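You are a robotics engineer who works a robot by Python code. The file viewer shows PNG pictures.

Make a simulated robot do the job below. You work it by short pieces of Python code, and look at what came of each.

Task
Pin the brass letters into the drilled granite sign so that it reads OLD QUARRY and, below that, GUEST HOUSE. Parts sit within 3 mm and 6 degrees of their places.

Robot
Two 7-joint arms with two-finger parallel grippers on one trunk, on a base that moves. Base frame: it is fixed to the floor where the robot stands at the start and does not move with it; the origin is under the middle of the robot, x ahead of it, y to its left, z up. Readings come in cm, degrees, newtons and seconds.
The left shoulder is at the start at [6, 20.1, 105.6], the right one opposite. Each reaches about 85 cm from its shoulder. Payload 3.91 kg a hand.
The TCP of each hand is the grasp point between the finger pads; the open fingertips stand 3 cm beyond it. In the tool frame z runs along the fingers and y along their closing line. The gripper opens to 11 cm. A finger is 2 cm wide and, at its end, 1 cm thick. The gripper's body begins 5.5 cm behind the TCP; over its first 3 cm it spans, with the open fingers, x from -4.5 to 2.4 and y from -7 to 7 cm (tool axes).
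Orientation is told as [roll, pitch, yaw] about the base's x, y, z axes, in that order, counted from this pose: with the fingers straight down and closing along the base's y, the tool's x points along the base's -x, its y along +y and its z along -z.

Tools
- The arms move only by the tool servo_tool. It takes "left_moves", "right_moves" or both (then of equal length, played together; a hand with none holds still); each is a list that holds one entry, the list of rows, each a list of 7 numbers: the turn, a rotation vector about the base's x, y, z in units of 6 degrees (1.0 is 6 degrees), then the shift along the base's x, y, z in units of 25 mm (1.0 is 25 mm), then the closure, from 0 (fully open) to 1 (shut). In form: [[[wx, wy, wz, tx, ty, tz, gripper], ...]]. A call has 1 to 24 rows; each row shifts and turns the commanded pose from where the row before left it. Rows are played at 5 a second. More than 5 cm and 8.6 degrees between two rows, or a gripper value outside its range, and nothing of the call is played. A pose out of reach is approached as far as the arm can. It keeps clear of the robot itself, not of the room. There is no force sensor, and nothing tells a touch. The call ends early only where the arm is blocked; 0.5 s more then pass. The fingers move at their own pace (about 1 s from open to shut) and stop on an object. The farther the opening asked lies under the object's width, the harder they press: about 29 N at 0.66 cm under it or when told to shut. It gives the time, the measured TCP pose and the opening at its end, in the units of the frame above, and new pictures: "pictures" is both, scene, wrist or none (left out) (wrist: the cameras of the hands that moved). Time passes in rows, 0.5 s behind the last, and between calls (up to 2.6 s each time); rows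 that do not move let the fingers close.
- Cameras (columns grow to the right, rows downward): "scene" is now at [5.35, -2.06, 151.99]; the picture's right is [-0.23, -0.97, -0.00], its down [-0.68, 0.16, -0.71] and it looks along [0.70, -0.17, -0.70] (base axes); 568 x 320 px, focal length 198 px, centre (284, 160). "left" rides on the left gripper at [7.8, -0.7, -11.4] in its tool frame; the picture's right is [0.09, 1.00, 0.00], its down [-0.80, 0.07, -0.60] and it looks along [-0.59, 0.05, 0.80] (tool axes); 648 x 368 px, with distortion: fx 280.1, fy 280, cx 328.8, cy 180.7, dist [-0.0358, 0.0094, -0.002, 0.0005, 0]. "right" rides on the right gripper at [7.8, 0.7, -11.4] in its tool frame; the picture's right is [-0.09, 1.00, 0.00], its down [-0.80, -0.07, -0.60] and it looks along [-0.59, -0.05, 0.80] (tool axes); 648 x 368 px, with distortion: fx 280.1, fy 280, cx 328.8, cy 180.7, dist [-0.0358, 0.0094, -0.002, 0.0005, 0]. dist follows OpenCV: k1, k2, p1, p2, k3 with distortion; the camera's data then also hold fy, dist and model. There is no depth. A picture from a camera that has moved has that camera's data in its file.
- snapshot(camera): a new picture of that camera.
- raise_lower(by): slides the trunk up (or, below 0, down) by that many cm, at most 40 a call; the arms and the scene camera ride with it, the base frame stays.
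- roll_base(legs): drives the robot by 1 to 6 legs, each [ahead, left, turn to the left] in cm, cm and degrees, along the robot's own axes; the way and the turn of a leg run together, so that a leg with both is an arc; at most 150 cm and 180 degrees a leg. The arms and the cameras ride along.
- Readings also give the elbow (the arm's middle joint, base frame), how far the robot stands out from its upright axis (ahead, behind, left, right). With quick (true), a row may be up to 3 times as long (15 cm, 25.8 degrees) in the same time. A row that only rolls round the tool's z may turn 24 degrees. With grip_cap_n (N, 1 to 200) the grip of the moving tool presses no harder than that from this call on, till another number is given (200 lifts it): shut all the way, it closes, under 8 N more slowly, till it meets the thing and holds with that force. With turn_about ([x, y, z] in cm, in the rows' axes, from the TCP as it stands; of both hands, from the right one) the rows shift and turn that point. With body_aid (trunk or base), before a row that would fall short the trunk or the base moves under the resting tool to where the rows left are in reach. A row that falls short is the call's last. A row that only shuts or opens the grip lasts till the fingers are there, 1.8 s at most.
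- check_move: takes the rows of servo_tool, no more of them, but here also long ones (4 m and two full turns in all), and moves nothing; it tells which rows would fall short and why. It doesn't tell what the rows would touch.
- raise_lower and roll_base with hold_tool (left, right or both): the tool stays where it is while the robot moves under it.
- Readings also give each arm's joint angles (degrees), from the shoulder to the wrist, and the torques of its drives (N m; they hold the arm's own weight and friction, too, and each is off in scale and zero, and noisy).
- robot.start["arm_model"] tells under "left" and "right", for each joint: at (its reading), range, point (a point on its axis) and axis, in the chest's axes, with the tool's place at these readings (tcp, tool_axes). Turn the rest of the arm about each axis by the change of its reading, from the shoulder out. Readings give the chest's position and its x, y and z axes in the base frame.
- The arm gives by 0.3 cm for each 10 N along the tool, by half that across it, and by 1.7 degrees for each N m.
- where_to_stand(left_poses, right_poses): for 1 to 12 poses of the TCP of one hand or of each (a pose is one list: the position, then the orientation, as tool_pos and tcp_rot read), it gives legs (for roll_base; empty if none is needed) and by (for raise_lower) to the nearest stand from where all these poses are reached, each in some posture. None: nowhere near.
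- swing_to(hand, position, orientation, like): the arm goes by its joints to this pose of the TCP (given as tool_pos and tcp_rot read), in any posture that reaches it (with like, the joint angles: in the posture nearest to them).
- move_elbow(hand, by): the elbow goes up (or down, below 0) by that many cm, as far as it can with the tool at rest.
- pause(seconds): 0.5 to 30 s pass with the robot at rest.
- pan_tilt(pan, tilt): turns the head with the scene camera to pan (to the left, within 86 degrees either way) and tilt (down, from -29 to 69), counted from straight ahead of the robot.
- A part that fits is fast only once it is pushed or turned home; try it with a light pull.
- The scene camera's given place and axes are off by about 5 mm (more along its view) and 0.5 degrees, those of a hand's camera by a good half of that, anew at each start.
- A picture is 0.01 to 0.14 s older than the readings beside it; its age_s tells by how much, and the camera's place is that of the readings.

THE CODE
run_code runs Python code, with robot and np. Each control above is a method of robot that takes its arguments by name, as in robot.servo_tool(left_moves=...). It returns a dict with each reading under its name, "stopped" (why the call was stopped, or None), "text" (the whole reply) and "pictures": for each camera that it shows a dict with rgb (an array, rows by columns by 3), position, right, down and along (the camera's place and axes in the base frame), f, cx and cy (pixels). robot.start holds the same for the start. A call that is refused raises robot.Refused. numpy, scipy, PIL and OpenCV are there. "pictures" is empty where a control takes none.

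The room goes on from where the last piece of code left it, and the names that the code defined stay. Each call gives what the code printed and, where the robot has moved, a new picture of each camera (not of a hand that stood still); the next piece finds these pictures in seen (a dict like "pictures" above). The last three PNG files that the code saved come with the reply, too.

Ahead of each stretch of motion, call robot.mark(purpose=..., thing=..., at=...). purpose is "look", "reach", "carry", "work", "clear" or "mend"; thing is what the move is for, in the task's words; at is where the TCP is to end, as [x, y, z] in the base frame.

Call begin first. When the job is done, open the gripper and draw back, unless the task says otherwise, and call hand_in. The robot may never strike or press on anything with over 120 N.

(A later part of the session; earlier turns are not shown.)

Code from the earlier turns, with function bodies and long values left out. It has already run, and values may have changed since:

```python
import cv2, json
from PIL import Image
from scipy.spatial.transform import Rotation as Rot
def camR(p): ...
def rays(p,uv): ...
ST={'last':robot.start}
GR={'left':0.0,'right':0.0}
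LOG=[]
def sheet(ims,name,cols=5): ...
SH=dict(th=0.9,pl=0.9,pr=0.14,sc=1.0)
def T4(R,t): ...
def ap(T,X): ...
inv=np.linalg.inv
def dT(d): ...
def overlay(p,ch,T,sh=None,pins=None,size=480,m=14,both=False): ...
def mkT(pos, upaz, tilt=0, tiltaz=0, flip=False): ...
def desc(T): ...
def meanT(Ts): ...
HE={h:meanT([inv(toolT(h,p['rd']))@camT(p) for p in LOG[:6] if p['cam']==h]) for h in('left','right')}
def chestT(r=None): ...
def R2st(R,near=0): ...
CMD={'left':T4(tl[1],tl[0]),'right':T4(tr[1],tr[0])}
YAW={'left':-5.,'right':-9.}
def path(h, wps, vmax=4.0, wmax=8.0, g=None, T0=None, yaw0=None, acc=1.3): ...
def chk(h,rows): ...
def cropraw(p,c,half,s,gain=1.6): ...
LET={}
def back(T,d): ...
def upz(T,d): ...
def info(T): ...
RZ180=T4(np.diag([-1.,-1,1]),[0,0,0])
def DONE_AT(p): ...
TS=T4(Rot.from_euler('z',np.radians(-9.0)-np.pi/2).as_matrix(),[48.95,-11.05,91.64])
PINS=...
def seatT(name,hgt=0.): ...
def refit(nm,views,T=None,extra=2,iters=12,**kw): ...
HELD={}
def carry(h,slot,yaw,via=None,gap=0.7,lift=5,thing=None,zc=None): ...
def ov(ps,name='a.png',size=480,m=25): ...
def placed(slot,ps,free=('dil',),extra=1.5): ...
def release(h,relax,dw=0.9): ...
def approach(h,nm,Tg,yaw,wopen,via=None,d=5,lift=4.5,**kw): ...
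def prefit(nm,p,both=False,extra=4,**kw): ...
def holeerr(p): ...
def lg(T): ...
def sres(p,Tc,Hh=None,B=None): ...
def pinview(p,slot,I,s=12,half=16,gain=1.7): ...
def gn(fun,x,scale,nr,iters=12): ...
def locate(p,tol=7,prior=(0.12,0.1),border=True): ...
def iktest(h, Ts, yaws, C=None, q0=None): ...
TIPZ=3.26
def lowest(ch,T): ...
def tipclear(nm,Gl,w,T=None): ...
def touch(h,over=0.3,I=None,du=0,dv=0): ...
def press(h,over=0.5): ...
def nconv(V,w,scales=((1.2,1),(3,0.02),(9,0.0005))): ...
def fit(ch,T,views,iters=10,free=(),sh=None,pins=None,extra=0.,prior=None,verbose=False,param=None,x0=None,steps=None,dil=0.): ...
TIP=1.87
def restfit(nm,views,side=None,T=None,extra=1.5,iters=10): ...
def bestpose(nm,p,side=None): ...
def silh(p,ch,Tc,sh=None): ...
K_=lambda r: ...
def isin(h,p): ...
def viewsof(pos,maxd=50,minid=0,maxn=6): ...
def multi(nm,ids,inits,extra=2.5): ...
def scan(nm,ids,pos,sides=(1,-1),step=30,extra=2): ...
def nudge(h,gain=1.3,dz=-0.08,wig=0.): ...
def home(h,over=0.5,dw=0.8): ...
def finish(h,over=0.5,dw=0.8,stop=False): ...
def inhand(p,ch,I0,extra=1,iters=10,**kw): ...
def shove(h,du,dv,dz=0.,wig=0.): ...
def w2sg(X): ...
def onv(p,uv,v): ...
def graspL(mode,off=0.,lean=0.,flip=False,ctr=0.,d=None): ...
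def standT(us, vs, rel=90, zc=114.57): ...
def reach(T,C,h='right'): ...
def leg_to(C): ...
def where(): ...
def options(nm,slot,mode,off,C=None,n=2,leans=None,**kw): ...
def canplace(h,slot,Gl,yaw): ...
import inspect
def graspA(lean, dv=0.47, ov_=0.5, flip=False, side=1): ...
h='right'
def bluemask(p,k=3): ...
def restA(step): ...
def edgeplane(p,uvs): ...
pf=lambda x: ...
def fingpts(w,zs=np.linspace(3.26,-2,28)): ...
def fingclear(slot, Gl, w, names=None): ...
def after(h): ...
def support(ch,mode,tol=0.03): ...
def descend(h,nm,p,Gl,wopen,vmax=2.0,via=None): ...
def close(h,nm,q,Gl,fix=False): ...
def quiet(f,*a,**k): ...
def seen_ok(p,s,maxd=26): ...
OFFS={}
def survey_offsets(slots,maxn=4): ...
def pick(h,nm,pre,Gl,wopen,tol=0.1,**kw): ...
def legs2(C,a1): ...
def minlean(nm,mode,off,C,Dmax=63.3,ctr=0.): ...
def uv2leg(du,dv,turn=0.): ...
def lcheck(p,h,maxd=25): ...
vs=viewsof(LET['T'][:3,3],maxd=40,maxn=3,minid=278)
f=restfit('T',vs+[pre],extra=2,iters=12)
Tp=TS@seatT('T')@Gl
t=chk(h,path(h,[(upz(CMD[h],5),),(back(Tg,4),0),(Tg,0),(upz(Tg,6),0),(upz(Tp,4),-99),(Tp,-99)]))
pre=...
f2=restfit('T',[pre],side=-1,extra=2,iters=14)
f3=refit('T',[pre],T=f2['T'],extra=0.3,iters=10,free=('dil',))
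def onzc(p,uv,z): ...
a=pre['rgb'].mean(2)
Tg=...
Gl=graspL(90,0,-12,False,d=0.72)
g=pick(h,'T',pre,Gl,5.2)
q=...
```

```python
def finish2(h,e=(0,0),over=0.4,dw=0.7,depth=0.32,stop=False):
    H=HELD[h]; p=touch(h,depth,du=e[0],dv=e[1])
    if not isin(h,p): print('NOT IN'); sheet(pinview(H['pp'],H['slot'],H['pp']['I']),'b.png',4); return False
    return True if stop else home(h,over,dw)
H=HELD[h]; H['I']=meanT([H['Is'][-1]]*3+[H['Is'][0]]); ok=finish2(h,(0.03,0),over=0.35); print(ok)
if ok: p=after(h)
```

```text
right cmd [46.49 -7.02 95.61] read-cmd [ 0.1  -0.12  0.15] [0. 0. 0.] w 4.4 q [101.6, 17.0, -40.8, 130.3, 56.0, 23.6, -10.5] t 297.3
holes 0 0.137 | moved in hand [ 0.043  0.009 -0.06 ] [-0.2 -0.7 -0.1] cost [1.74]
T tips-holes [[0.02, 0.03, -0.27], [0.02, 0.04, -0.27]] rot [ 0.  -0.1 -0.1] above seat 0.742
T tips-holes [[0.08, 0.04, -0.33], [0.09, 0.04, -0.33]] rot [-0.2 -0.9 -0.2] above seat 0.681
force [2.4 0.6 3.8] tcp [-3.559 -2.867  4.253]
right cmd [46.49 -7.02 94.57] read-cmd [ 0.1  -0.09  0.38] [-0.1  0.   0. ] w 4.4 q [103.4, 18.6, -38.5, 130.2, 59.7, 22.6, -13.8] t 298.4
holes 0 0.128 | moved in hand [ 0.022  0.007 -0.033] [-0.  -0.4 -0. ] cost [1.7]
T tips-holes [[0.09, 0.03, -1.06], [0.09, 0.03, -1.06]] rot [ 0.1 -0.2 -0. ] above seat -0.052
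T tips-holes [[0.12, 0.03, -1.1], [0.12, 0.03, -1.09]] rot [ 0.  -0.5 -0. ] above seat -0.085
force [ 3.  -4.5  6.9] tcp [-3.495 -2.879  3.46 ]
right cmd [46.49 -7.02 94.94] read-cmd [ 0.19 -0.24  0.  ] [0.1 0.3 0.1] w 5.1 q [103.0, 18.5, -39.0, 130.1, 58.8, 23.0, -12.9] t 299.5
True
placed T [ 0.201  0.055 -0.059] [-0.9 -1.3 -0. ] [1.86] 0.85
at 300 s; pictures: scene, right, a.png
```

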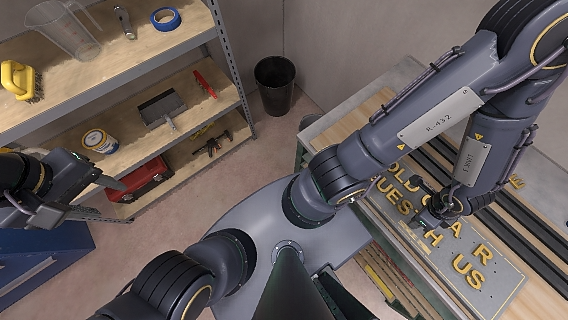

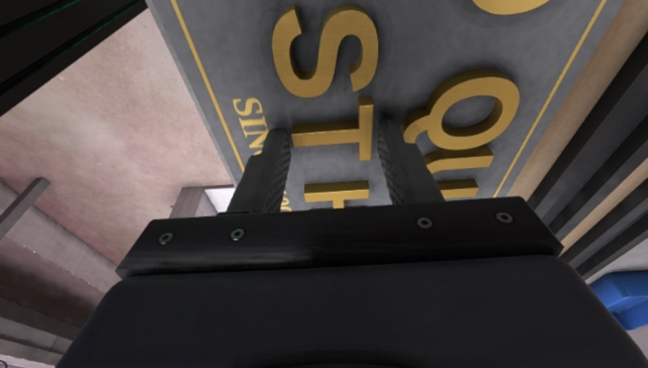

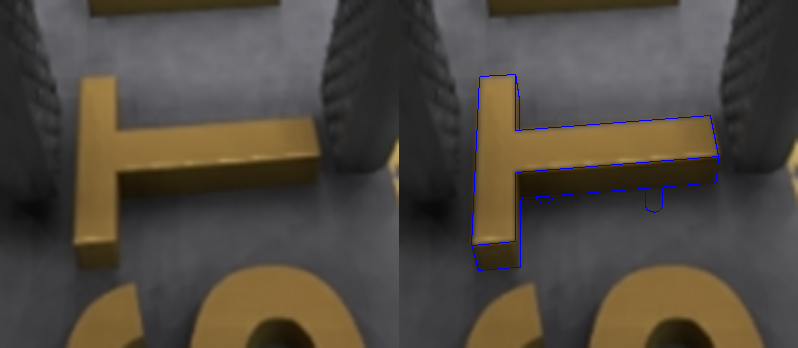

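```python
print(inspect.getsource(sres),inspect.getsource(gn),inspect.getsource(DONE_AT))
locate0=locate
def letterobs(p,Tcs,skip=(),maxd=27,extra=1.5):
    h=p['cam']; occ=p['occ'].copy(); H=HELD.get(h); done=[n for n in DONE_AT(p) if n not in skip]
    if H is not None and H.get('slot') not in done and GR[h]>0.9: occ|=cv2.dilate(silh(p,H['nm'][0],inv(HE[h])@H['I']),K_(7))>0
    ms={n:silh(p,n[0],Tcs@seatT(n),dict(SH,pl=0.01)) for n in DONE_AT(p)}; o=[]
    for s in done:
        Tc=Tcs@seatT(s); m=ms[s]>0
        if s not in OFFS or np.linalg.norm(Tc[:3,3])>maxd or Tc[2,3]<4 or m.sum()<500 or occ[m].mean()>0.4: continue
        oth=np.zeros(m.shape,np.uint8)
        for n in ms:
            if n!=s: oth|=ms[n]
        v=dict(p,Tw=inv(Tcs),occ=occ|((cv2.dilate(oth,K_(3))>0)&~(cv2.erode(ms[s],K_(3))>0)))
        f=fit(s[0],seatT(s),[v],10,extra=extra,free=('dil',),sh=dict(SH,pl=0.01),param=lambda x:seatT(s)@T4(Rot.from_euler('z',x[2]).as_matrix(),[x[0],x[1],0]),x0=np.zeros(3),steps=[1,1,.5])
        if len(f['cost']) and f['cost'][0]<4.2 and f['sd'][:2].max()<0.02 and abs(f['x'][2])<0.03:
            X=ap(Tcs,f['T'][:3,3]); o.append((s,seatT(s)[:3,3]+np.r_[OFFS[s][:2],0],X/np.linalg.norm(X)))
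    return o
def lres(ls,Tc):
    # where each ray meets the plane of the faces, against the letter's known place
    Ti=inv(Tc); o=[]
    for s,X,d in ls: v=Ti[:3,:3]@d; P=Ti[:3,3]+v*(X[2]-Ti[2,3])/v[2]; o+=list((P-X)[:2])
    return np.array(o)
def locate(p,skip=(),**kw):
    Tc=locate0(p,**kw)
    if Tc is None: Tc=inv(p['Tw'])@TS; p['hrms']=9
    T0=inv(p['Tw'])@TS; ls=letterobs(p,Tc,skip,extra=2.5 if len(p['hs'])<2 else 1.2); p['ls']=ls
    if ls:
        x=lg(Tc@inv(T0)); x=np.zeros(6)
        for sc in(60,15,6,4):
            x,rs,cov=gn(lambda d:np.r_[sres(p,dT(d)@T0),lres(ls,dT(d)@T0)/0.025,d[:3]/0.25,d[3:]/np.radians(0.15)],x,sc,6)
        Tc=dT(x)@T0; p['hcov']=cov; p['lres']={s[0]:np.round(e,2).tolist() for s,e in zip(ls,lres(ls,Tc).reshape(-1,2))}
    p['Tcs']=Tc; return Tc
locate(p); print(p['lres'],len(p['hs']),len(p['bs'])); f=placed('T',[p])
for i in(q,): T1=i['Tcs'].copy(); locate(i); print(i['lres'],holeerr(i),np.round(lg(inv(T1)@i['Tcs']),3))
```

```text
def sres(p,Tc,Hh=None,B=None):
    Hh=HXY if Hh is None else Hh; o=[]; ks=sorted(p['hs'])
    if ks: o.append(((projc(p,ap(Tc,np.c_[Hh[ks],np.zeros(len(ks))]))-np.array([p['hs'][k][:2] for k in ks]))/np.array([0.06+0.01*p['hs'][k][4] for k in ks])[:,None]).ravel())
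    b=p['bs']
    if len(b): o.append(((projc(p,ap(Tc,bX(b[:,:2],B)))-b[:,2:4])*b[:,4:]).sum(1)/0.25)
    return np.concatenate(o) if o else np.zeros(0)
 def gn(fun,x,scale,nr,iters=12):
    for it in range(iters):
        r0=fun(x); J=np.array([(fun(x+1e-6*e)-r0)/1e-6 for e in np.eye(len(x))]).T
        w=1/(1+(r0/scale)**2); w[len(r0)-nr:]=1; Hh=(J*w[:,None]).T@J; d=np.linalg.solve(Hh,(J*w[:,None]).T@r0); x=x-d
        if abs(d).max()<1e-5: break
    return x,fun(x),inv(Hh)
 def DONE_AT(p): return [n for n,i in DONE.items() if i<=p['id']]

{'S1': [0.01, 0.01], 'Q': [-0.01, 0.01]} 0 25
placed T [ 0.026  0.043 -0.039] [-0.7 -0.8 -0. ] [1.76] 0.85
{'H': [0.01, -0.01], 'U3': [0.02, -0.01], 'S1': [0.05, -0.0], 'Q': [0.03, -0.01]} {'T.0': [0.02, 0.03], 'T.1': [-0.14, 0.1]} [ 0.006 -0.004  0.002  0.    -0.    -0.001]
at 300 s; pictures: none, as the robot has not moved
```

```python
OFFS['T']=np.array([0.01,0.035])
for nm in('O2','R2'):
    f=refit(nm,[pre],extra=3,iters=16,free=('dil',)); LET[nm]=f['T']; print(round(lowest(nm[0],f['T']),2),w2sg(ap(f['T'],np.c_[PINS[nm[0]],[-TIP]*2])))
f=restfit('R2',[pre]); LET['R2']=f['T']
sheet([overlay(pre,nm[0],LET[nm],size=440,both=True,m=15) for nm in('O2','R2')],'a.png',2)
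C=chestT()
for m in(60,65,70,75):
    w,c,hi,lo=support('O',m); ln=minlean('O2',m,0,C,63.0)
    for fl in(False,True):
        G=graspL(m,0,ln,fl); Tg=LET['O2']@G; print(m,ln,fl,round(w,2),info(Tg),'table',tipclear('O2',G,w+.7),fingclear('O2',G,w+.6),'| place yaw %.0f'%R2st((TS@seatT('O2')@G)[:3,:3])[1])
print(YAW[h])
```

```text
O2 pos [87.46  8.67 89.8 ] upaz 86.1 tilt 37.7 toward -30 [1.45]
87.67 [[-24.4  32.6  88.9]
 [-27.2  35.4  87.7]]
R2 pos [91.45  2.08 89.48] upaz 3.4 tilt 19.3 toward 39 [1.61]
87.65 [[-20.5  38.1  87.7]
 [-17.9  41.   87.7]]
R2 rest side 1 off 0.9 pos [91.44  2.12 89.53] upaz 2.9 tilt 20.2 toward 38 floor 87.69 [1.76]
60 -21 False 4.74 [88.32  8.15 92.28] swing [ 8.8 14.2] yaw -28.5 table 1.14 {'H': 0.68, 'U2': 0.06} | place yaw -129
60 -21 True 4.74 [88.32  8.15 92.28] swing [ 8.8 14.2] yaw 151.5 table 1.14 {'H': 0.68, 'U2': 0.06} | place yaw 51
65 -21 False 4.74 [88.29  8.1  92.27] swing [10.4 13.4] yaw -24.1 table 0.95 {'H': 0.98, 'U2': 0.35} | place yaw -124
65 -21 True 4.74 [88.29  8.1  92.27] swing [10.4 13.4] yaw 155.9 table 0.95 {'H': 0.98, 'U2': 0.35} | place yaw 56
70 -21 False 4.7 [88.26  8.04 92.27] swing [12.1 12.7] yaw -19.6 table 0.77 {'H': 1.26, 'U2': 0.63} | place yaw -119
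70 -21 True 4.7 [88.26  8.04 92.27] swing [12.1 12.7] yaw 160.4 table 0.77 {'H': 1.26, 'U2': 0.63} | place yaw 61
75 -21 False 4.69 [88.24  7.98 92.26] swing [13.8 12.2] yaw -15.2 table 0.6 {'H': 1.52, 'U2': 0.9} | place yaw -114
75 -21 True 4.69 [88.24  7.98 92.26] swing [13.8 12.2] yaw 164.8 table 0.6 {'H': 1.52, 'U2': 0.9} | place yaw 66
-98.50285139767965
at 300 s; pictures: a.png
```

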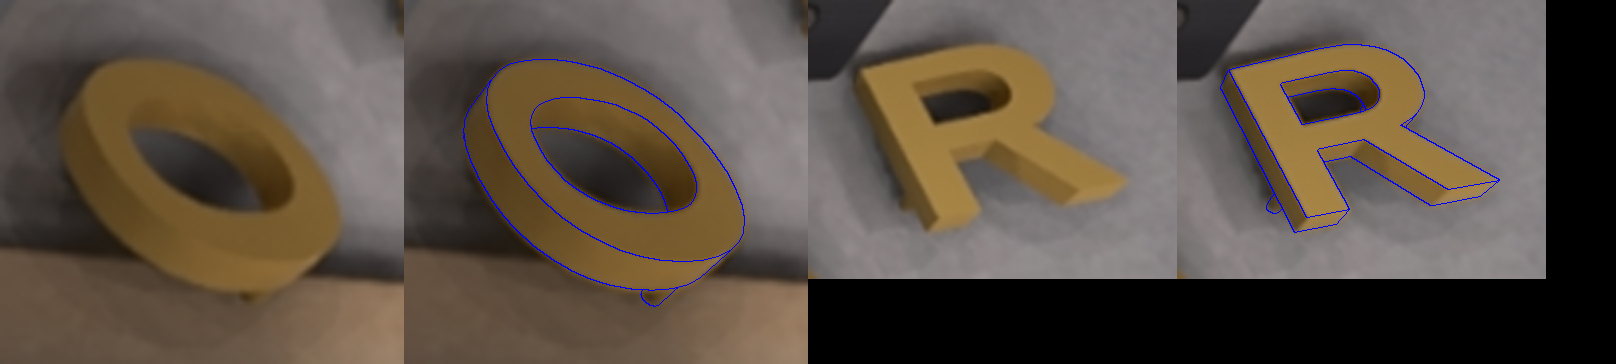

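```python
G0=graspL(83,0,-22,False,d=0.8); print(tipclear('O2',G0,5.35),support('O',83))
LET['O2']=LET['O2']@RZ180; Gl=RZ180@G0; Tg=LET['O2']@Gl; Tp=TS@seatT('O2')@Gl; print(info(Tg),info(Tp),fingclear('O2',Gl,5.3),reach(Tg,C)[1],reach(back(Tg,4.5),C)[1])
iktest(h,[upz(CMD[h],5),back(Tg,4.5),Tg,upz(Tg,7),upz(Tp,4),Tp],[-99,-8,-8,-8,74,74])
t=chk(h,path(h,[(upz(CMD[h],5),),(back(Tg,4.5),-8),(Tg,-8),(upz(Tg,6),-8),(upz(Tp,4),74),(Tp,74)])); print(t)
if t.startswith('every') and tipclear('O2',Gl,5.35)>0.2:
    pre=approach(h,'O2',Tg,-8,6.2,lift=5.5,d=4.5)
    prefit('O2',pre); print(lowest('O',LET['O2'])); ov([pre],size=600)
```

```text
0.41 (np.float64(4.647398952050931), np.float64(0.001433218818630344), array([-0.5 ,  0.28]), array([-0.3 ,  0.51]))
[88.2   7.88 92.28] swing [16.5 10.5] yaw -8.3 [ 44.52 -19.41  94.9 ] swing [21.2 -6. ] yaw 74.0 {'H': 1.31, 'A': 1.55} 62.16207603295689 63.24177147607908
   [46.49 -7.02 99.94] swing [-10.7   1.2] yaw -98.5 [ 91.   8. -52. 130.  36.  28.   7.] err 0.01
   [89.01  6.6  96.52] swing [16.5 10.5] yaw -8.3 [ 91.  57. -20.  27.  31.  94. -15.] err 0.01
   [88.2   7.88 92.28] swing [16.5 10.5] yaw -8.3 [ 89.  57. -20.  34.  31.  87. -16.] err 0.01
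   [88.2   7.88 99.28] swing [16.5 10.5] yaw -8.3 [ 88.  51. -21.  34.  30.  93. -15.] err 0.01
   [ 44.52 -19.41  98.9 ] swing [21.2 -6. ] yaw 74.0 [ 126.   41.  -41.   86.   44.   81. -169.] err 4.85
   [ 44.52 -19.41  94.9 ] swing [21.2 -6. ] yaw 74.0 [ 126.   46.  -39.   85.   46.   78. -169.] err 5.09
right hand would fall short: row 22, 23, 24 (row 22: joint 1, 7 at its end (1 is at the shoulder); short by 1.3 cm and 2.0 degrees; another posture of the arm reaches the last pose; with body_aid the robot looks for a place from which the rows are in reach)
at 300 s; pictures: scene
```

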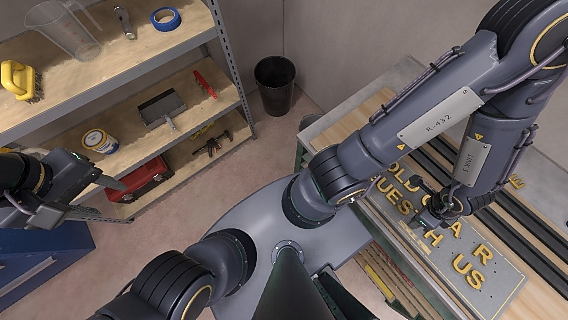

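```python
LET['O2']=LET['O2']@RZ180; Gl=G0; Tg=LET['O2']@Gl; Tp=TS@seatT('O2')@Gl; print(info(Tg),info(Tp),fingclear('O2',Gl,5.3))
iktest(h,[upz(CMD[h],5),back(Tg,4.5),Tg,upz(Tg,7),upz(Tp,4),Tp],[-99,-8,-8,-8,-106,-106])
t=chk(h,path(h,[(upz(CMD[h],5),),(back(Tg,4.5),-8),(Tg,-8),(upz(Tg,6),-8),(upz(Tp,4),-106),(Tp,-106)])); print(t)
if t.startswith('every') and tipclear('O2',Gl,5.35)>0.2:
    pre=approach(h,'O2',Tg,-8,6.2,lift=5.5,d=4.5)
    prefit('O2',pre); print(lowest('O',LET['O2'])); ov([pre],size=600)
```

```text
[88.2   7.88 92.28] swing [16.5 10.5] yaw -8.3 [ 44.94 -17.93  94.9 ] swing [-21.1   6.1] yaw -106.0 {'U2': 1.29, 'A': 1.62}
   [46.49 -7.02 99.94] swing [-10.7   1.2] yaw -98.5 [ 91.   8. -52. 130.  36.  28.   7.] err 0.01
   [89.01  6.6  96.52] swing [16.5 10.5] yaw -8.3 [ 91.  57. -20.  27.  31.  94. -15.] err 0.01
   [88.2   7.88 92.28] swing [16.5 10.5] yaw -8.3 [ 89.  57. -20.  34.  31.  87. -16.] err 0.01
   [88.2   7.88 99.28] swing [16.5 10.5] yaw -8.3 [ 88.  51. -21.  34.  30.  93. -15.] err 0.01
   [ 44.94 -17.93  98.9 ] swing [-21.1   6.1] yaw -106.0 [110.  22. -42. 118.  47.  23.   1.] err 0.01
   [ 44.94 -17.93  94.9 ] swing [-21.1   6.1] yaw -106.0 [117.  27. -32. 118.  57.  17.  -7.] err 0.01
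every row is in reach
16 every row is in reach
right cmd [89.01  6.6  96.52] read-cmd [ 0.17 -0.14  0.01] [-0.2  0.3 -0.1] w 6.18 q [91.1, 57.4, -20.6, 25.5, 31.9, 94.8, -14.5] t 303.3
O2 pos [87.41  8.57 89.89] upaz 86.5 tilt 37.9 toward -30 [1.46]
87.77721608040646
at 303 s; pictures: scene, right, a.png
```

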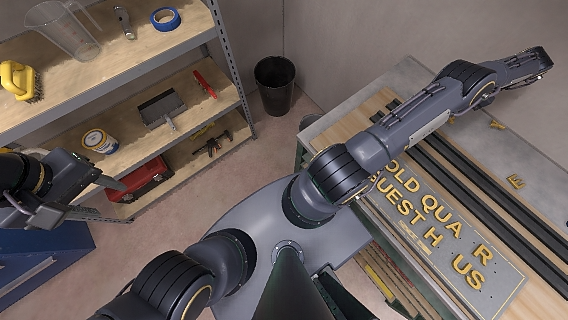

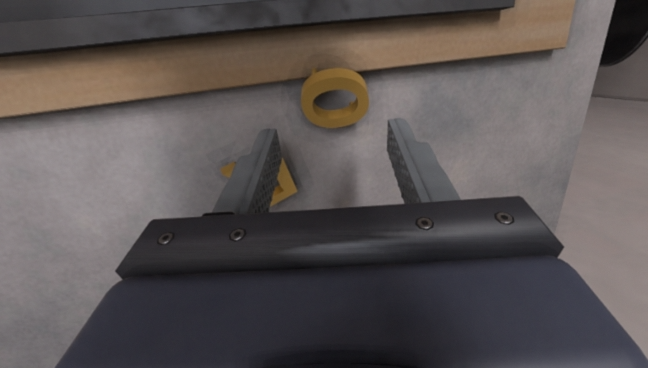

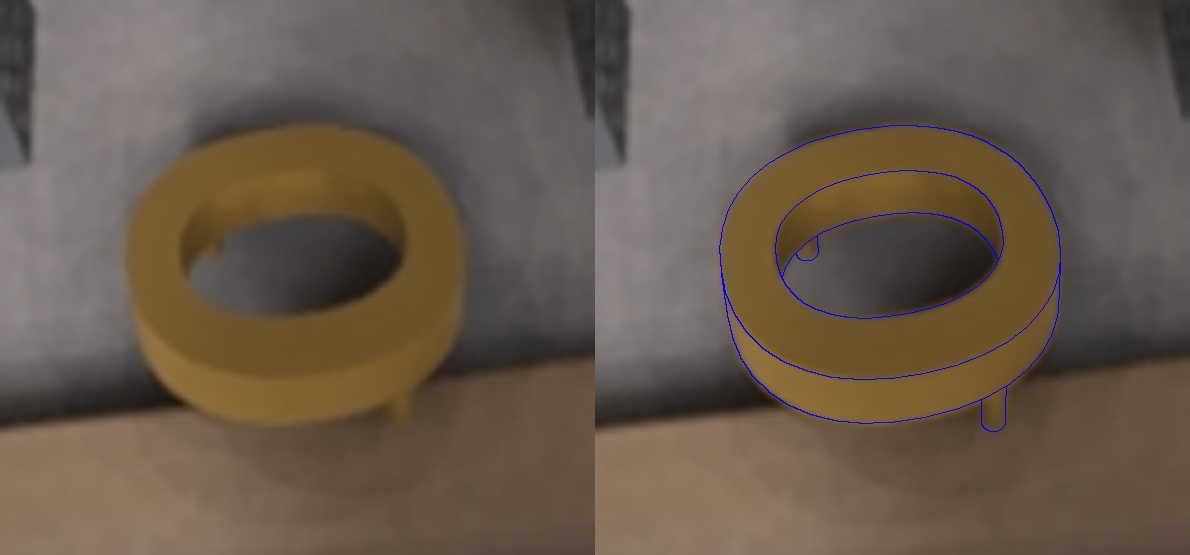

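```python
preO=pre; g=pick(h,'O2',pre,Gl,5.35)
if g is not None and 4.45<ST['last']['right_width']<4.75:
    q=carry(h,'O2',-106,gap=0.35,lift=7)
    if q is not None: ov([g,q],size=440); print(q.get('lres'),holeerr(q)); sheet(pinview(q,'O2',HELD[h]['I']),'b.png',4)
```

```text
grasp [88.11  8.06 92.38] swing [17.1 10.6] yaw -7.5
right cmd [88.11  8.06 92.38] read-cmd [ 0.03 -0.24  0.03] [-0.2 -0.1 -0.4] w 5.39 q [88.7, 56.8, -20.2, 34.9, 31.7, 86.6, -17.5] t 305.2
off plan [ 0.13 -0.03 -0.03] [0.2 0.1 0.9] [1.35] tip corners [[-0.6, 0.1, -0.77], [1.24, -0.15, -0.02]]
right cmd [88.2   8.04 92.27] read-cmd [ 0.13 -0.3   0.04] [ 0.3 -0.1 -0.3] w 4.56 q [89.2, 57.6, -19.9, 33.6, 32.0, 87.4, -17.4] t 307.1
in hand off plan [-0.08 -0.01  0.1 ] [-0.2 -0.2  0.5] [1.45] tip corners [[-0.4, 0.07, -0.9], [1.44, -0.17, -0.16]]
hover [ 44.94 -18.02  96.16] swing [-20.9   6.1] yaw -106.5
19 every row is in reach
right cmd [ 44.94 -18.02  96.16] read-cmd [-0.01 -0.21 -0.01] [ 0.1  0.3 -0.1] w 4.56 q [113.5, 26.7, -37.4, 116.9, 55.2, 20.6, -4.7] t 311.9
holes 3 0.319 | moved in hand [ 0. -0.  0.] [ 0.2 -0.1 -0.1] [1.95]
I [ 0.29 -0.02  2.57] [ 0.  -0.3  0.4]
O2 tips-holes [[-0.01, 0.02, 0.3], [-0.01, 0.01, 0.3]] rot [-0.1  0.  -0.2] above seat 1.311
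sign pos [ 48.88 -11.05  91.53] upaz -9.1 tilt 0.1 toward -29
{'H': [0.03, 0.01], 'R2': [0.03, 0.01], 'A': [0.07, -0.02]} {'R1.0': [0.0, 0.03], 'R1.1': [-0.05, 0.13], 'Y.0': [0.14, -0.0]}
at 312 s; pictures: scene, right, a.png, b.png
```

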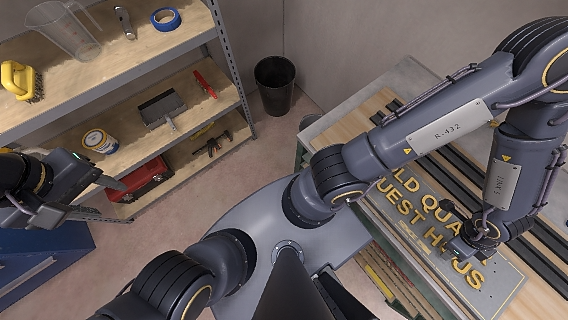

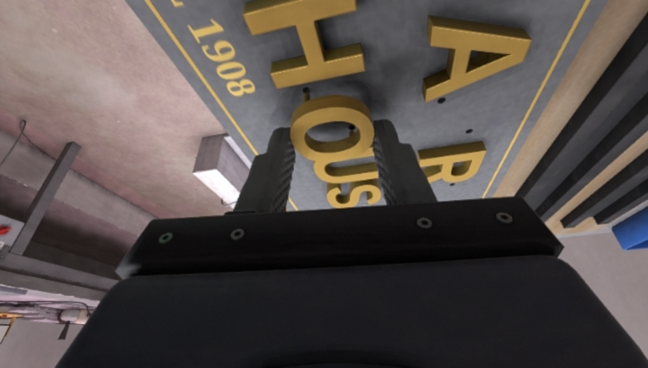

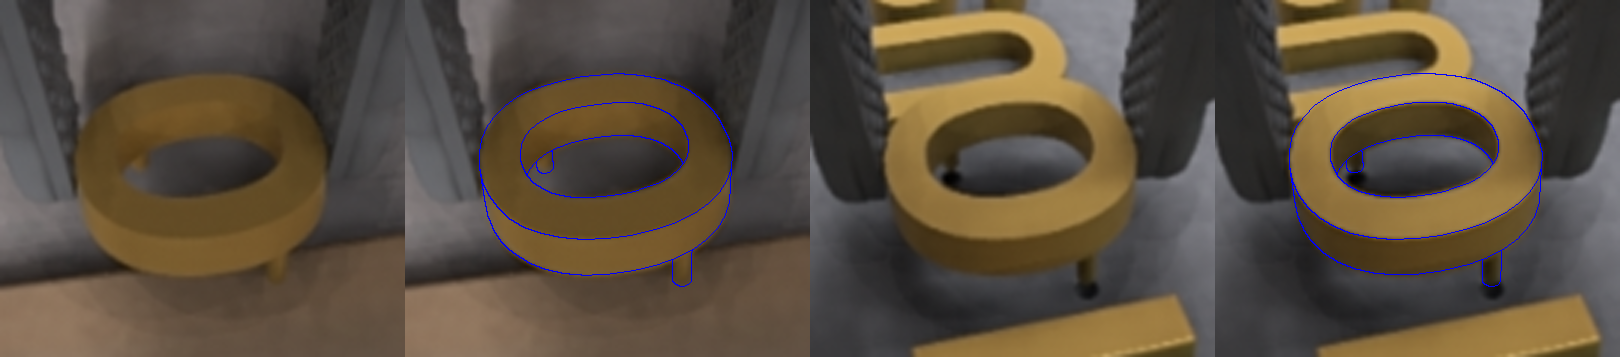

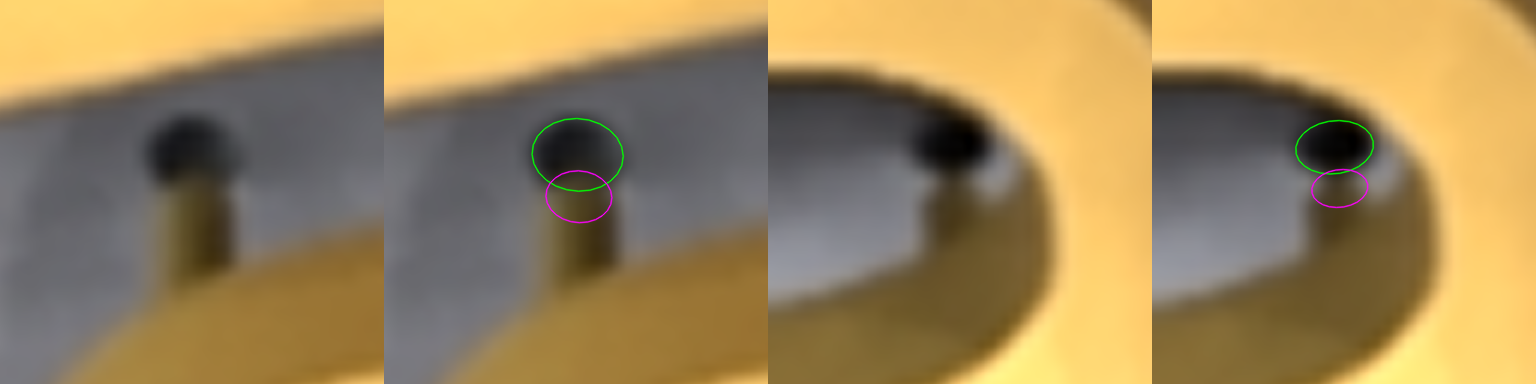

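```python
H=HELD[h]; H['I']=meanT(H['Is']); ok=finish2(h,(0.03,0),over=0.25); print(ok)
if ok: p=after(h)
```

```text
right cmd [ 44.91 -18.06  95.54] read-cmd [ 0.06 -0.27  0.28] [-0.4 -0.1 -0.2] w 4.56 q [114.6, 26.9, -35.8, 117.0, 56.9, 19.5, -6.2] t 313.3
holes 2 0.252 | moved in hand [ 0.014 -0.003  0.003] [0.3 1.1 0.1] cost [2.06]
O2 tips-holes [[0.09, 0.13, -0.03], [0.1, 0.13, -0.0]] rot [ 0.3 -0.3 -0.2] above seat 0.995
O2 tips-holes [[0.07, 0.13, 0.0], [0.08, 0.14, -0.03]] rot [ 0.6  0.8 -0. ] above seat 0.998
force [ 3.7 -2.3  7.2] tcp [ 7.657 -2.689  4.35 ]
NOT IN
False
at 313 s; pictures: scene, right, b.png
```

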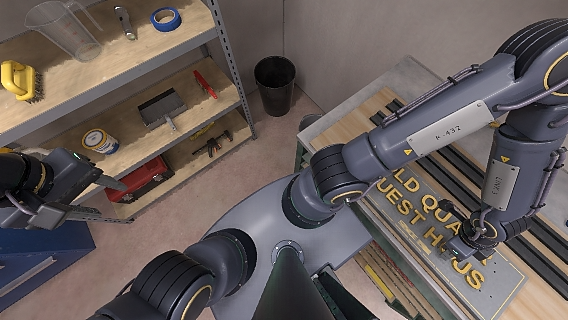

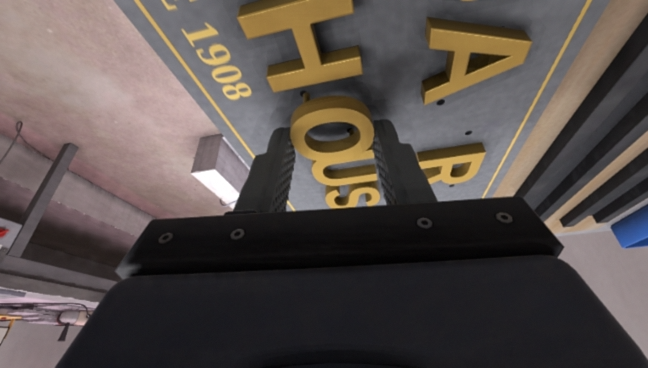

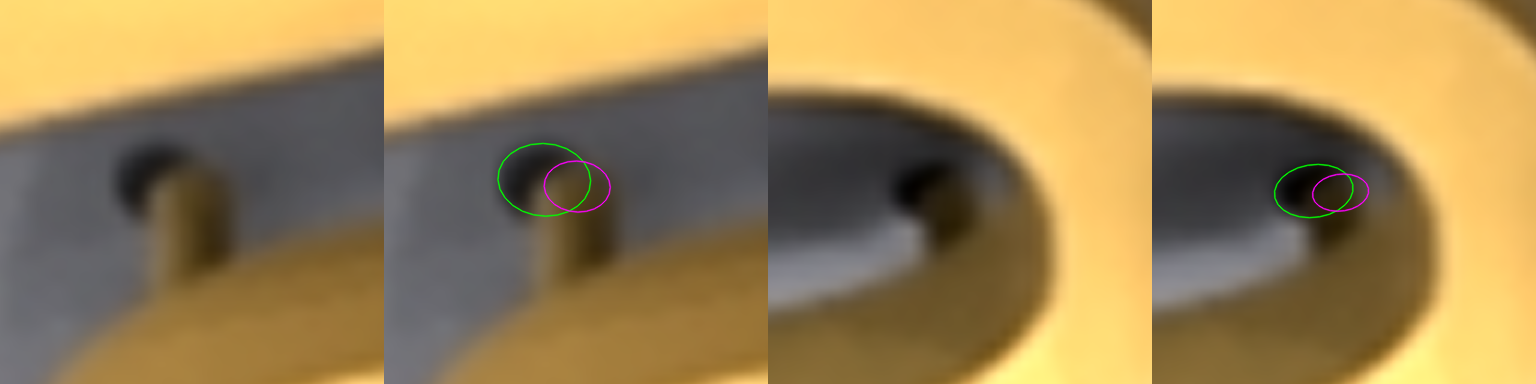

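```python
ok=nudge(h,gain=1.2,dz=0.0); print(ok); sheet(pinview(H['pp'],'O2',H['pp']['I']),'b.png',4)
```

```text
right cmd [ 44.77 -17.93  95.54] read-cmd [ 0.09 -0.25  0.01] [-0.3  0.2 -0.1] w 4.56 q [115.2, 27.0, -35.0, 117.4, 57.7, 18.8, -7.1] t 314.2
holes 2 0.29 | moved in hand [ 0.024 -0.003 -0.006] [ 0.2  1.2 -0.5] cost [1.93]
O2 tips-holes [[0.03, -0.01, -0.32], [0.03, -0.02, -0.29]] rot [ 0.2 -0.3 -0.1] above seat 0.705
O2 tips-holes [[0.0, 0.01, -0.29], [0.03, -0.03, -0.33]] rot [ 0.5  0.9 -0.6] above seat 0.699
force [ 0.5 -5.9 -2.3] tcp [ 7.592 -2.827  4.061]
True
at 314 s; pictures: scene, b.png
```

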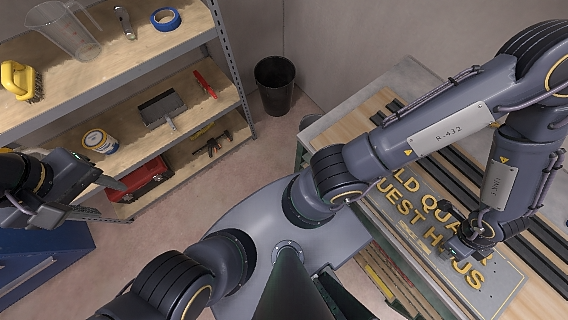

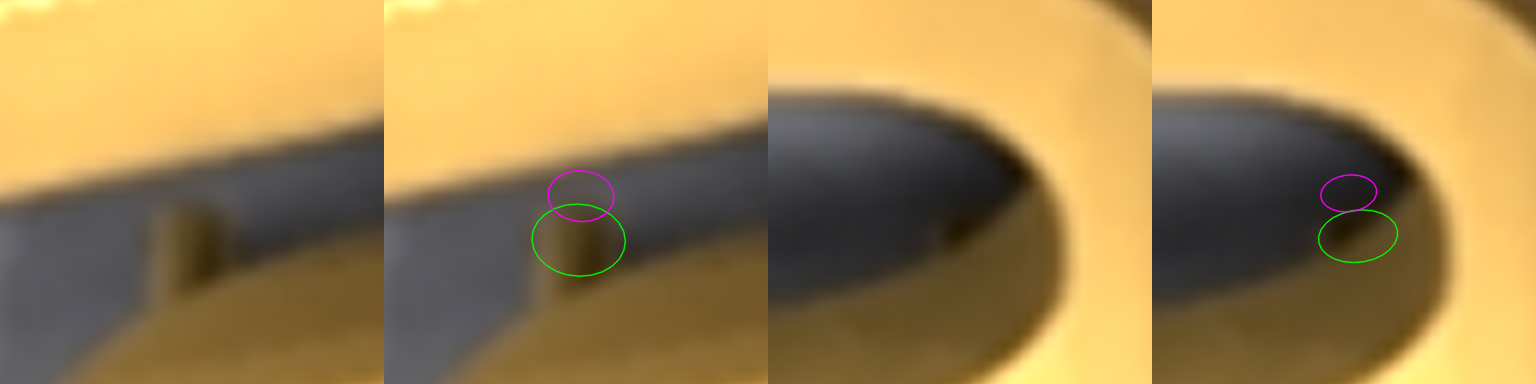

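```python
ok=home(h,0.25,0.7); print(ok)
if ok:
    p=after(h)
    C=chestT(); print(desc(LET['R2']))
    for off in(0.5,0.7,0.9):
        ln=minlean('R2',0,off,C,63.0,ctr=-0.115)
        G=graspL(0,off,ln,True,-0.115,d=0.62); Tg=LET['R2']@G; print(off,ln,info(Tg),'table',tipclear('R2',G,4.6),fingclear('R1',G,3.85),fingclear('R1',G,4.45),np.round(ap(G,[[1,0,TIPZ],[-1,0,TIPZ]]),2).tolist())
    for off in(0.3,0.7,1.0):
        ln=minlean('R2',90,off,C,63.3)
        if ln is not None: G=graspL(90,off,ln,True); print('90',off,ln,info(LET['R2']@G),tipclear('R2',G,5.15),fingclear('R1',G,5.1))
```

```text
right cmd [ 44.77 -17.93  94.6 ] read-cmd [ 0.05 -0.24  0.28] [-0.3  0.1 -0.1] w 4.56 q [116.5, 27.9, -33.0, 117.4, 59.7, 17.5, -8.8] t 315.4
holes 1 0.14 | moved in hand [ 0.015 -0.002 -0.007] [-0.2  0.5 -1.7] cost [2.15]
O2 tips-holes [[-0.03, 0.0, -1.01], [-0.02, 0.0, -0.97]] rot [ 0.2 -0.5 -0.1] above seat 0.022
O2 tips-holes [[-0.06, 0.05, -0.99], [0.0, -0.06, -0.99]] rot [ 0.1  0.  -1.8] above seat 0.015
force [ 0.2 -2.   3.4] tcp [ 7.521 -2.81   3.375]
right cmd [ 44.77 -17.93  94.87] read-cmd [ 0.04 -0.22  0.08] [-0.3  0.1 -0.1] w 5.27 q [116.4, 27.7, -33.1, 117.5, 59.6, 17.6, -8.8] t 316.5
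True
placed O2 [ 0.004 -0.041  0.003] [ 0.  -0.1  0.4] [2.81] 0.85
pos [91.44  2.12 89.53] upaz 2.9 tilt 20.2 toward 38
0.5 12 [92.31  2.83 92.07] swing [-11.5   3.8] yaw 5.7 table 0.47 {'R2': -0.04, 'A': 0.44} {'R2': -0.34, 'A': 0.16} [[-0.12, -0.16, -0.62], [-0.11, 1.8, -0.2]]
0.7 12 [92.5   2.84 92.02] swing [-11.5   3.8] yaw 5.7 table 0.41 {'R2': -0.04, 'A': 0.51} {'R2': -0.34, 'A': 0.23} [[-0.12, 0.04, -0.62], [-0.11, 2.0, -0.2]]
0.9 13 [92.66  2.85 91.98] swing [-11.4   2.8] yaw 5.8 table 0.39 {'R2': -0.04, 'A': 0.58} {'R2': -0.34, 'A': 0.3} [[-0.12, 0.26, -0.62], [-0.11, 2.21, -0.17]]
90 0.3 -43 [91.83  4.59 91.24] swing [-55.6   8.5] yaw 101.5 -0.07 {'A': 1.52, 'O2': 1.87}
90 0.7 -43 [91.78  4.98 91.16] swing [-55.6   8.5] yaw 101.5 -0.14 {'A': 1.13, 'O2': 1.8}
90 1.0 -43 [91.75  5.27 91.1 ] swing [-55.6   8.5] yaw 101.5 -0.2 {'A': 0.84, 'O2': 1.75}
at 317 s; pictures: scene, right, a.png
```

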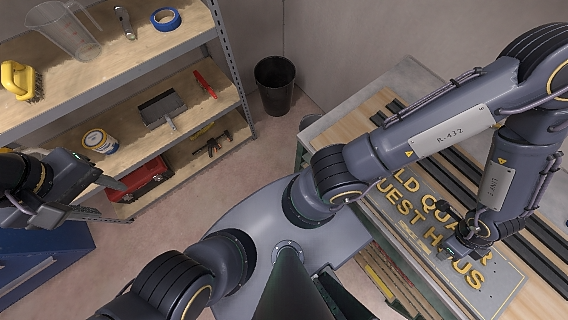

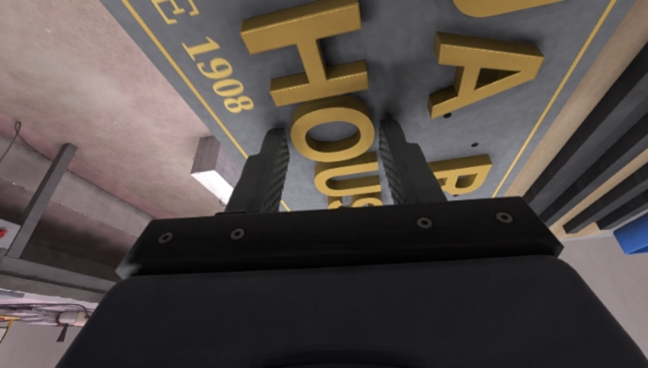

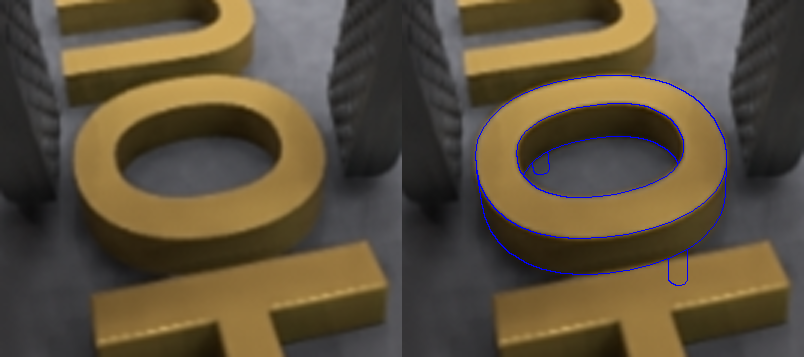

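```python
OFFS['O2']=np.array([-.01,-.035])
Gl=graspL(0,1.0,14,True,-0.115,d=0.62); Tg=LET['R2']@Gl; Tp=TS@seatT('R1')@Gl; print(info(Tg),info(Tp),tipclear('R2',Gl,4.65),np.round(ap(Gl,[[1,0,TIPZ],[-1,0,TIPZ]]),2).tolist())
iktest(h,[upz(CMD[h],5),back(Tg,4.5),Tg,upz(Tg,7),upz(Tp,4),Tp],[-106,6,6,6,-9,-9])
t=chk(h,path(h,[(upz(CMD[h],5),),(back(Tg,4.5),6),(Tg,6),(upz(Tg,6),6),(upz(Tp,4),-9),(Tp,-9)])); print(t)
if t.startswith('every'):
    pre=approach(h,'R2',Tg,6,5.6,lift=5.5,d=4.5)
    bestpose('R2',pre); print(lowest('R',LET['R2'])); ov([pre],size=600)
```

```text
[92.72  2.85 91.96] swing [-11.3   1.8] yaw 5.9 [ 52.41 -22.34  95.08] swing [ -2.2 -13.8] yaw -9.0 0.38 [[-0.12, 0.38, -0.62], [-0.11, 2.32, -0.14]]
   [ 44.77 -17.93  99.87] swing [-21.    5.9] yaw -106.5 [108.  21. -45. 117.  47.  25.   2.] err 0.00
   [92.86  3.73 96.37] swing [-11.3   1.8] yaw 5.9 [ 81.  54. -28.  33.  13.  74. -21.] err 0.00
   [92.72  2.85 91.96] swing [-11.3   1.8] yaw 5.9 [ 82.  58. -28.  32.  14.  71. -21.] err 0.01
   [92.72  2.85 98.96] swing [-11.3   1.8] yaw 5.9 [ 82.  52. -28.  32.  13.  77. -22.] err 0.01
   [ 52.41 -22.34  99.08] swing [ -2.2 -13.8] yaw -9.0 [ 126.   33.  -35.   95.   61.   59. -102.] err 0.01
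   [ 52.41 -22.34  95.08] swing [ -2.2 -13.8] yaw -9.0 [ 126.   38.  -33.   95.   66.   55. -106.] err 0.01
every row is in reach
19 every row is in reach
right cmd [92.86  3.73 96.37] read-cmd [ 0.07 -0.13 -0.03] [ 0.1  0.1 -0.2] w 5.57 q [81.0, 54.3, -28.5, 32.6, 13.5, 74.8, -21.2] t 321.2
R2 pos [91.52  1.86 89.45] upaz 3.3 tilt 19.5 toward 39 [1.32]
R2 rest side 1 off 0.7 pos [91.51  1.87 89.51] upaz 3.0 tilt 20.2 toward 38 floor 87.67 [1.35]
87.66344729242422
at 321 s; pictures: scene, right, a.png
```

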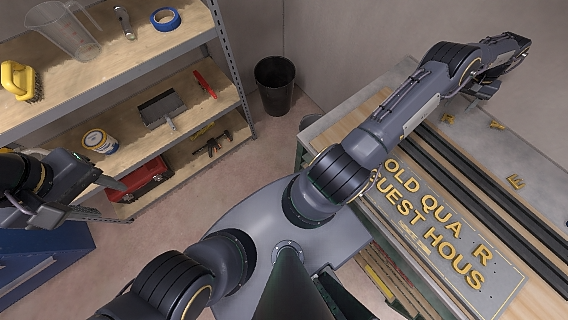

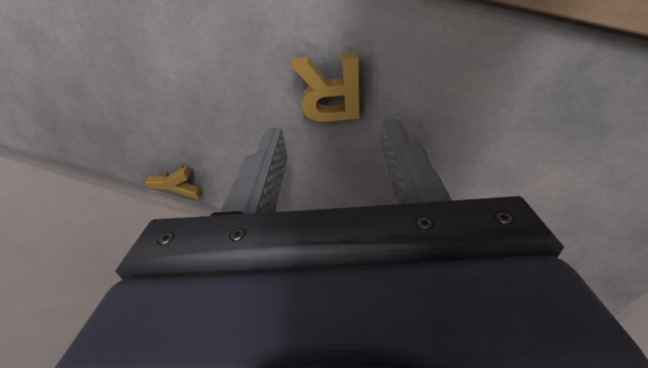

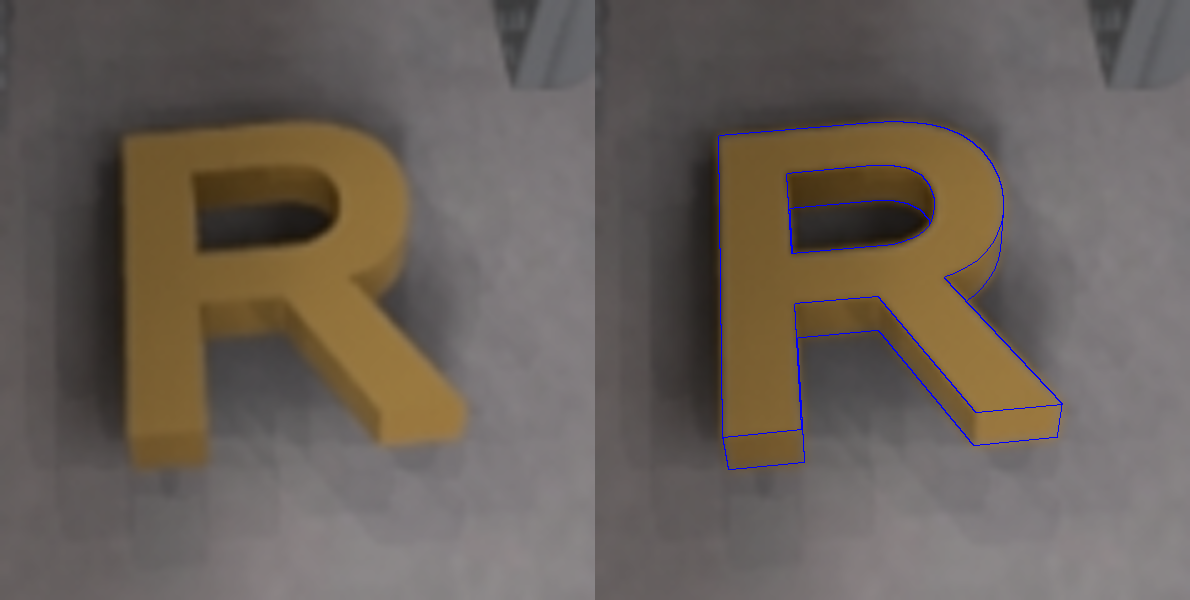

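```python
preR=pre; g=pick(h,'R2',pre,Gl,4.65,tol=0.13)
if g is not None and 3.7<ST['last']['right_width']<4.0:
    q=carry(h,'R1',-9,gap=0.35,lift=7)
    if q is not None: ov([g,q],size=440); print(q.get('lres'),holeerr(q)); sheet(pinview(q,'R1',HELD[h]['I']),'b.png',4)
```

```text
grasp [92.69  2.76 92.01] swing [-11.2   1.4] yaw 6.3
right cmd [92.69  2.76 92.01] read-cmd [ 0.02 -0.23 -0.08] [ 0.1 -0.1 -0.2] w 4.68 q [82.2, 57.7, -27.6, 33.9, 14.0, 69.3, -22.1] t 322.6
off plan [-0.08  0.08  0.08] [0.4 0.4 0.2] [1.28] tip corners [[-0.03, 0.3, -0.7], [-0.02, 2.24, -0.23]]
right cmd [92.69  2.76 92.01] read-cmd [ 0.06 -0.19  0.03] [ 0.1 -0.1 -0.1] w 3.82 q [82.2, 57.7, -27.7, 33.7, 14.0, 69.6, -22.1] t 323.6
in hand off plan [ 0.01  0.06 -0.06] [ 0.8  0.7 -0.3] [1.34] tip corners [[-0.12, 0.31, -0.57], [-0.14, 2.26, -0.11]]
hover [ 52.39 -22.29  96.49] swing [ -2.7 -13. ] yaw -8.6
17 every row is in reach
right cmd [ 52.39 -22.29  96.49] read-cmd [-0.07 -0.13  0.05] [-0.   0.2  0. ] w 3.82 q [118.6, 39.8, -45.0, 94.6, 70.0, 61.4, -107.3] t 328.0
holes 2 0.279 | moved in hand [-0.   -0.03  0.02] [-0.7 -0.   0. ] [2.22]
I [ 1.2  -0.13  2.61] [ 0.   0.7 -0.3]
R1 tips-holes [[0.13, -0.2, 0.4], [0.13, -0.19, 0.37]] rot [-1.  -0.1  0.1] above seat 1.392
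sign pos [ 48.92 -10.99  91.42] upaz -9.0 tilt 0.0 toward 137
{'U2': [-0.01, 0.03], 'S2': [-0.01, 0.04], 'R2': [-0.01, 0.02], 'A': [0.03, -0.01], 'U3': [-0.02, -0.0], 'Q': [-0.02, 0.01]} {'Y.0': [0.11, 0.12], 'Y.1': [-0.06, -0.0]}
at 328 s; pictures: scene, right, a.png, b.png
```

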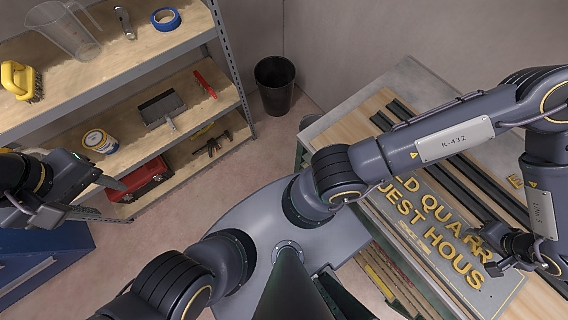

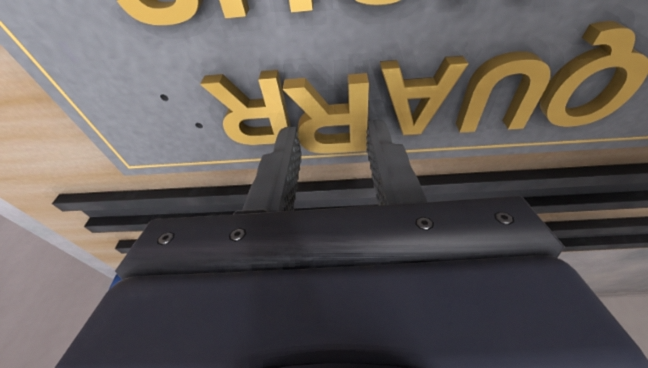

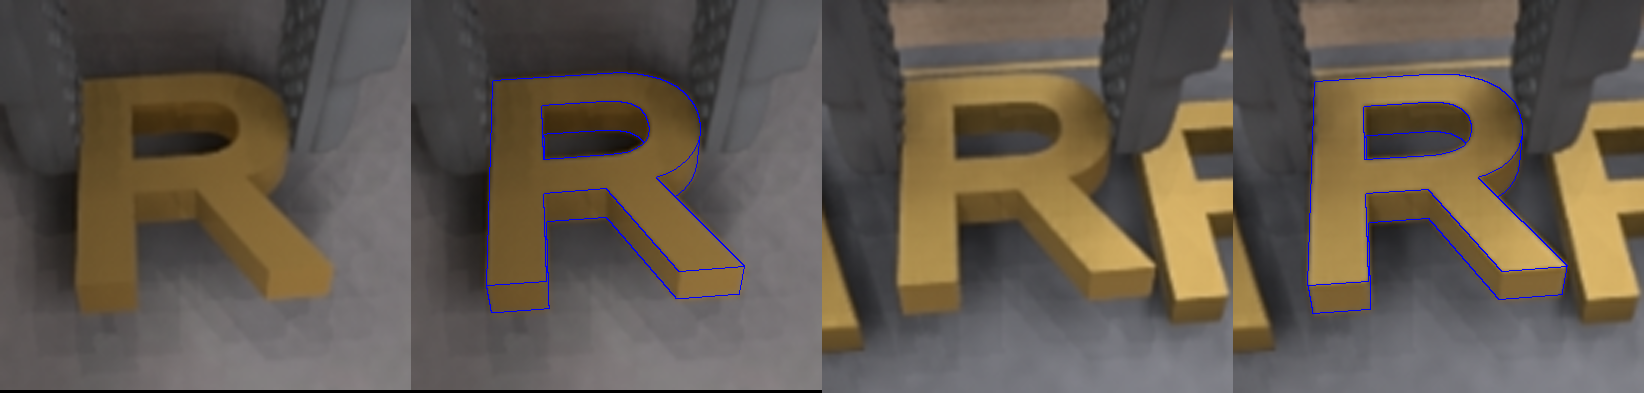

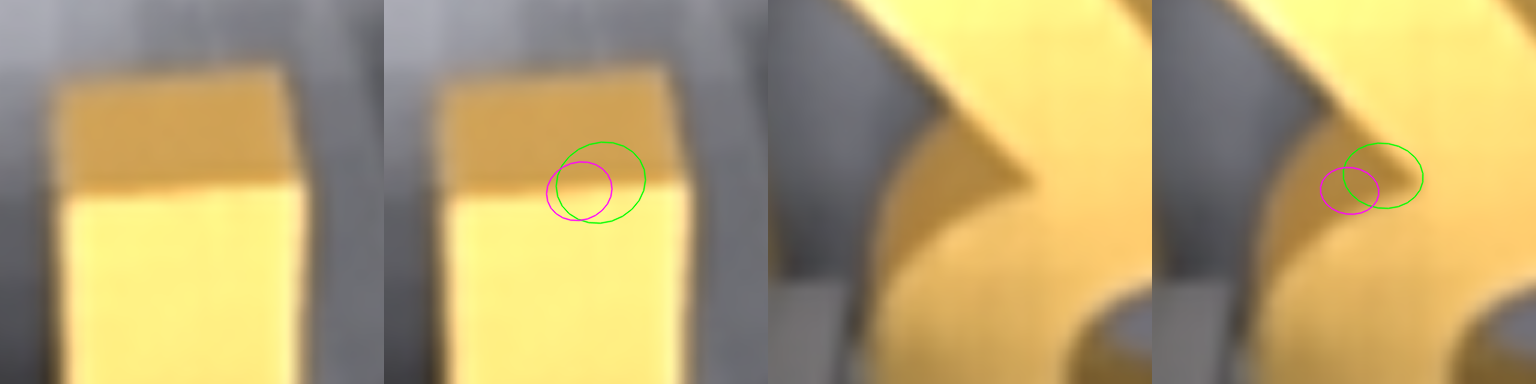

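```python
H=HELD[h]; H['I']=meanT([H['Is'][-1]]*2+[H['Is'][0]]); ok=finish2(h,(0,0.02),depth=0.36,stop=True); print(ok)
```

```text
right cmd [ 52.55 -22.19  95.77] read-cmd [ 0.05 -0.25  0.04] [-0.  -0.2 -0.1] w 3.82 q [118.6, 40.8, -45.0, 95.3, 72.8, 61.3, -109.0] t 329.8
holes 2 0.269 | moved in hand [ 0.004  0.02  -0.022] [ 0.2 -0.2 -0.2] cost [2.06]
R1 tips-holes [[0.01, 0.04, -0.44], [0.02, 0.02, -0.42]] rot [ 0.5 -0.  -0.3] above seat 0.581
R1 tips-holes [[0.02, 0.07, -0.47], [0.04, 0.05, -0.43]] rot [ 0.6 -0.2 -0.4] above seat 0.559
force [0.  3.4 1.5] tcp [10.654  5.217  4.267]
True
at 330 s; pictures: scene, right
```

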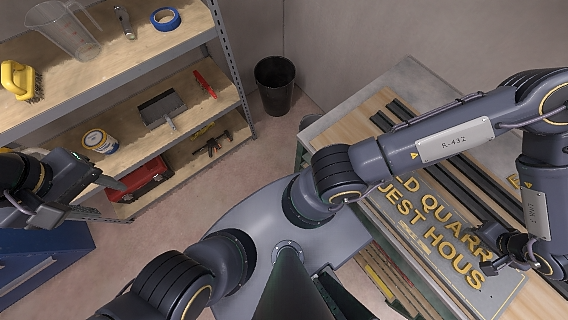

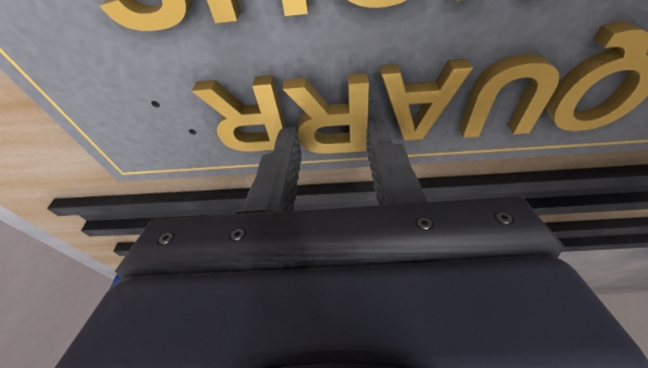

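```python
release(h,-0.05,0.6); p=after(h)
vs=viewsof(LET['Y'][:3,3],maxd=40,maxn=3,minid=preR['id']); print([(v['id'],v['tag']) for v in vs])
f=refit('Y',vs,extra=3,iters=14); f=restfit('Y',vs+[LOG[220],LOG[223]],T=f['T']); LET['Y']=f['T']
sheet([overlay(v,'Y',f['T'],size=440,both=True,m=25) for v in vs],'b.png',2)
```

```text
right cmd [ 52.55 -22.19  95.72] read-cmd [-0.04 -0.14 -0.02] [-0.  -0.2 -0.1] w 4.44 q [118.6, 40.9, -44.9, 95.3, 72.9, 61.3, -109.0] t 330.5
placed R1 [ 0.004  0.021 -0.004] [-0.2 -0.2 -0.3] [2.03] 0.85
[(339, 'preR2')]
Y pos [102.08 -14.2   88.89] upaz 90.6 tilt 17.9 toward 33 [2.98]
Y rest side 1 off 1.7 pos [101.57 -13.59  89.56] upaz 90.6 tilt 18.3 toward 28 floor 87.84 [3.73 3.38 1.99]
at 331 s; pictures: scene, right, a.png, b.png
```

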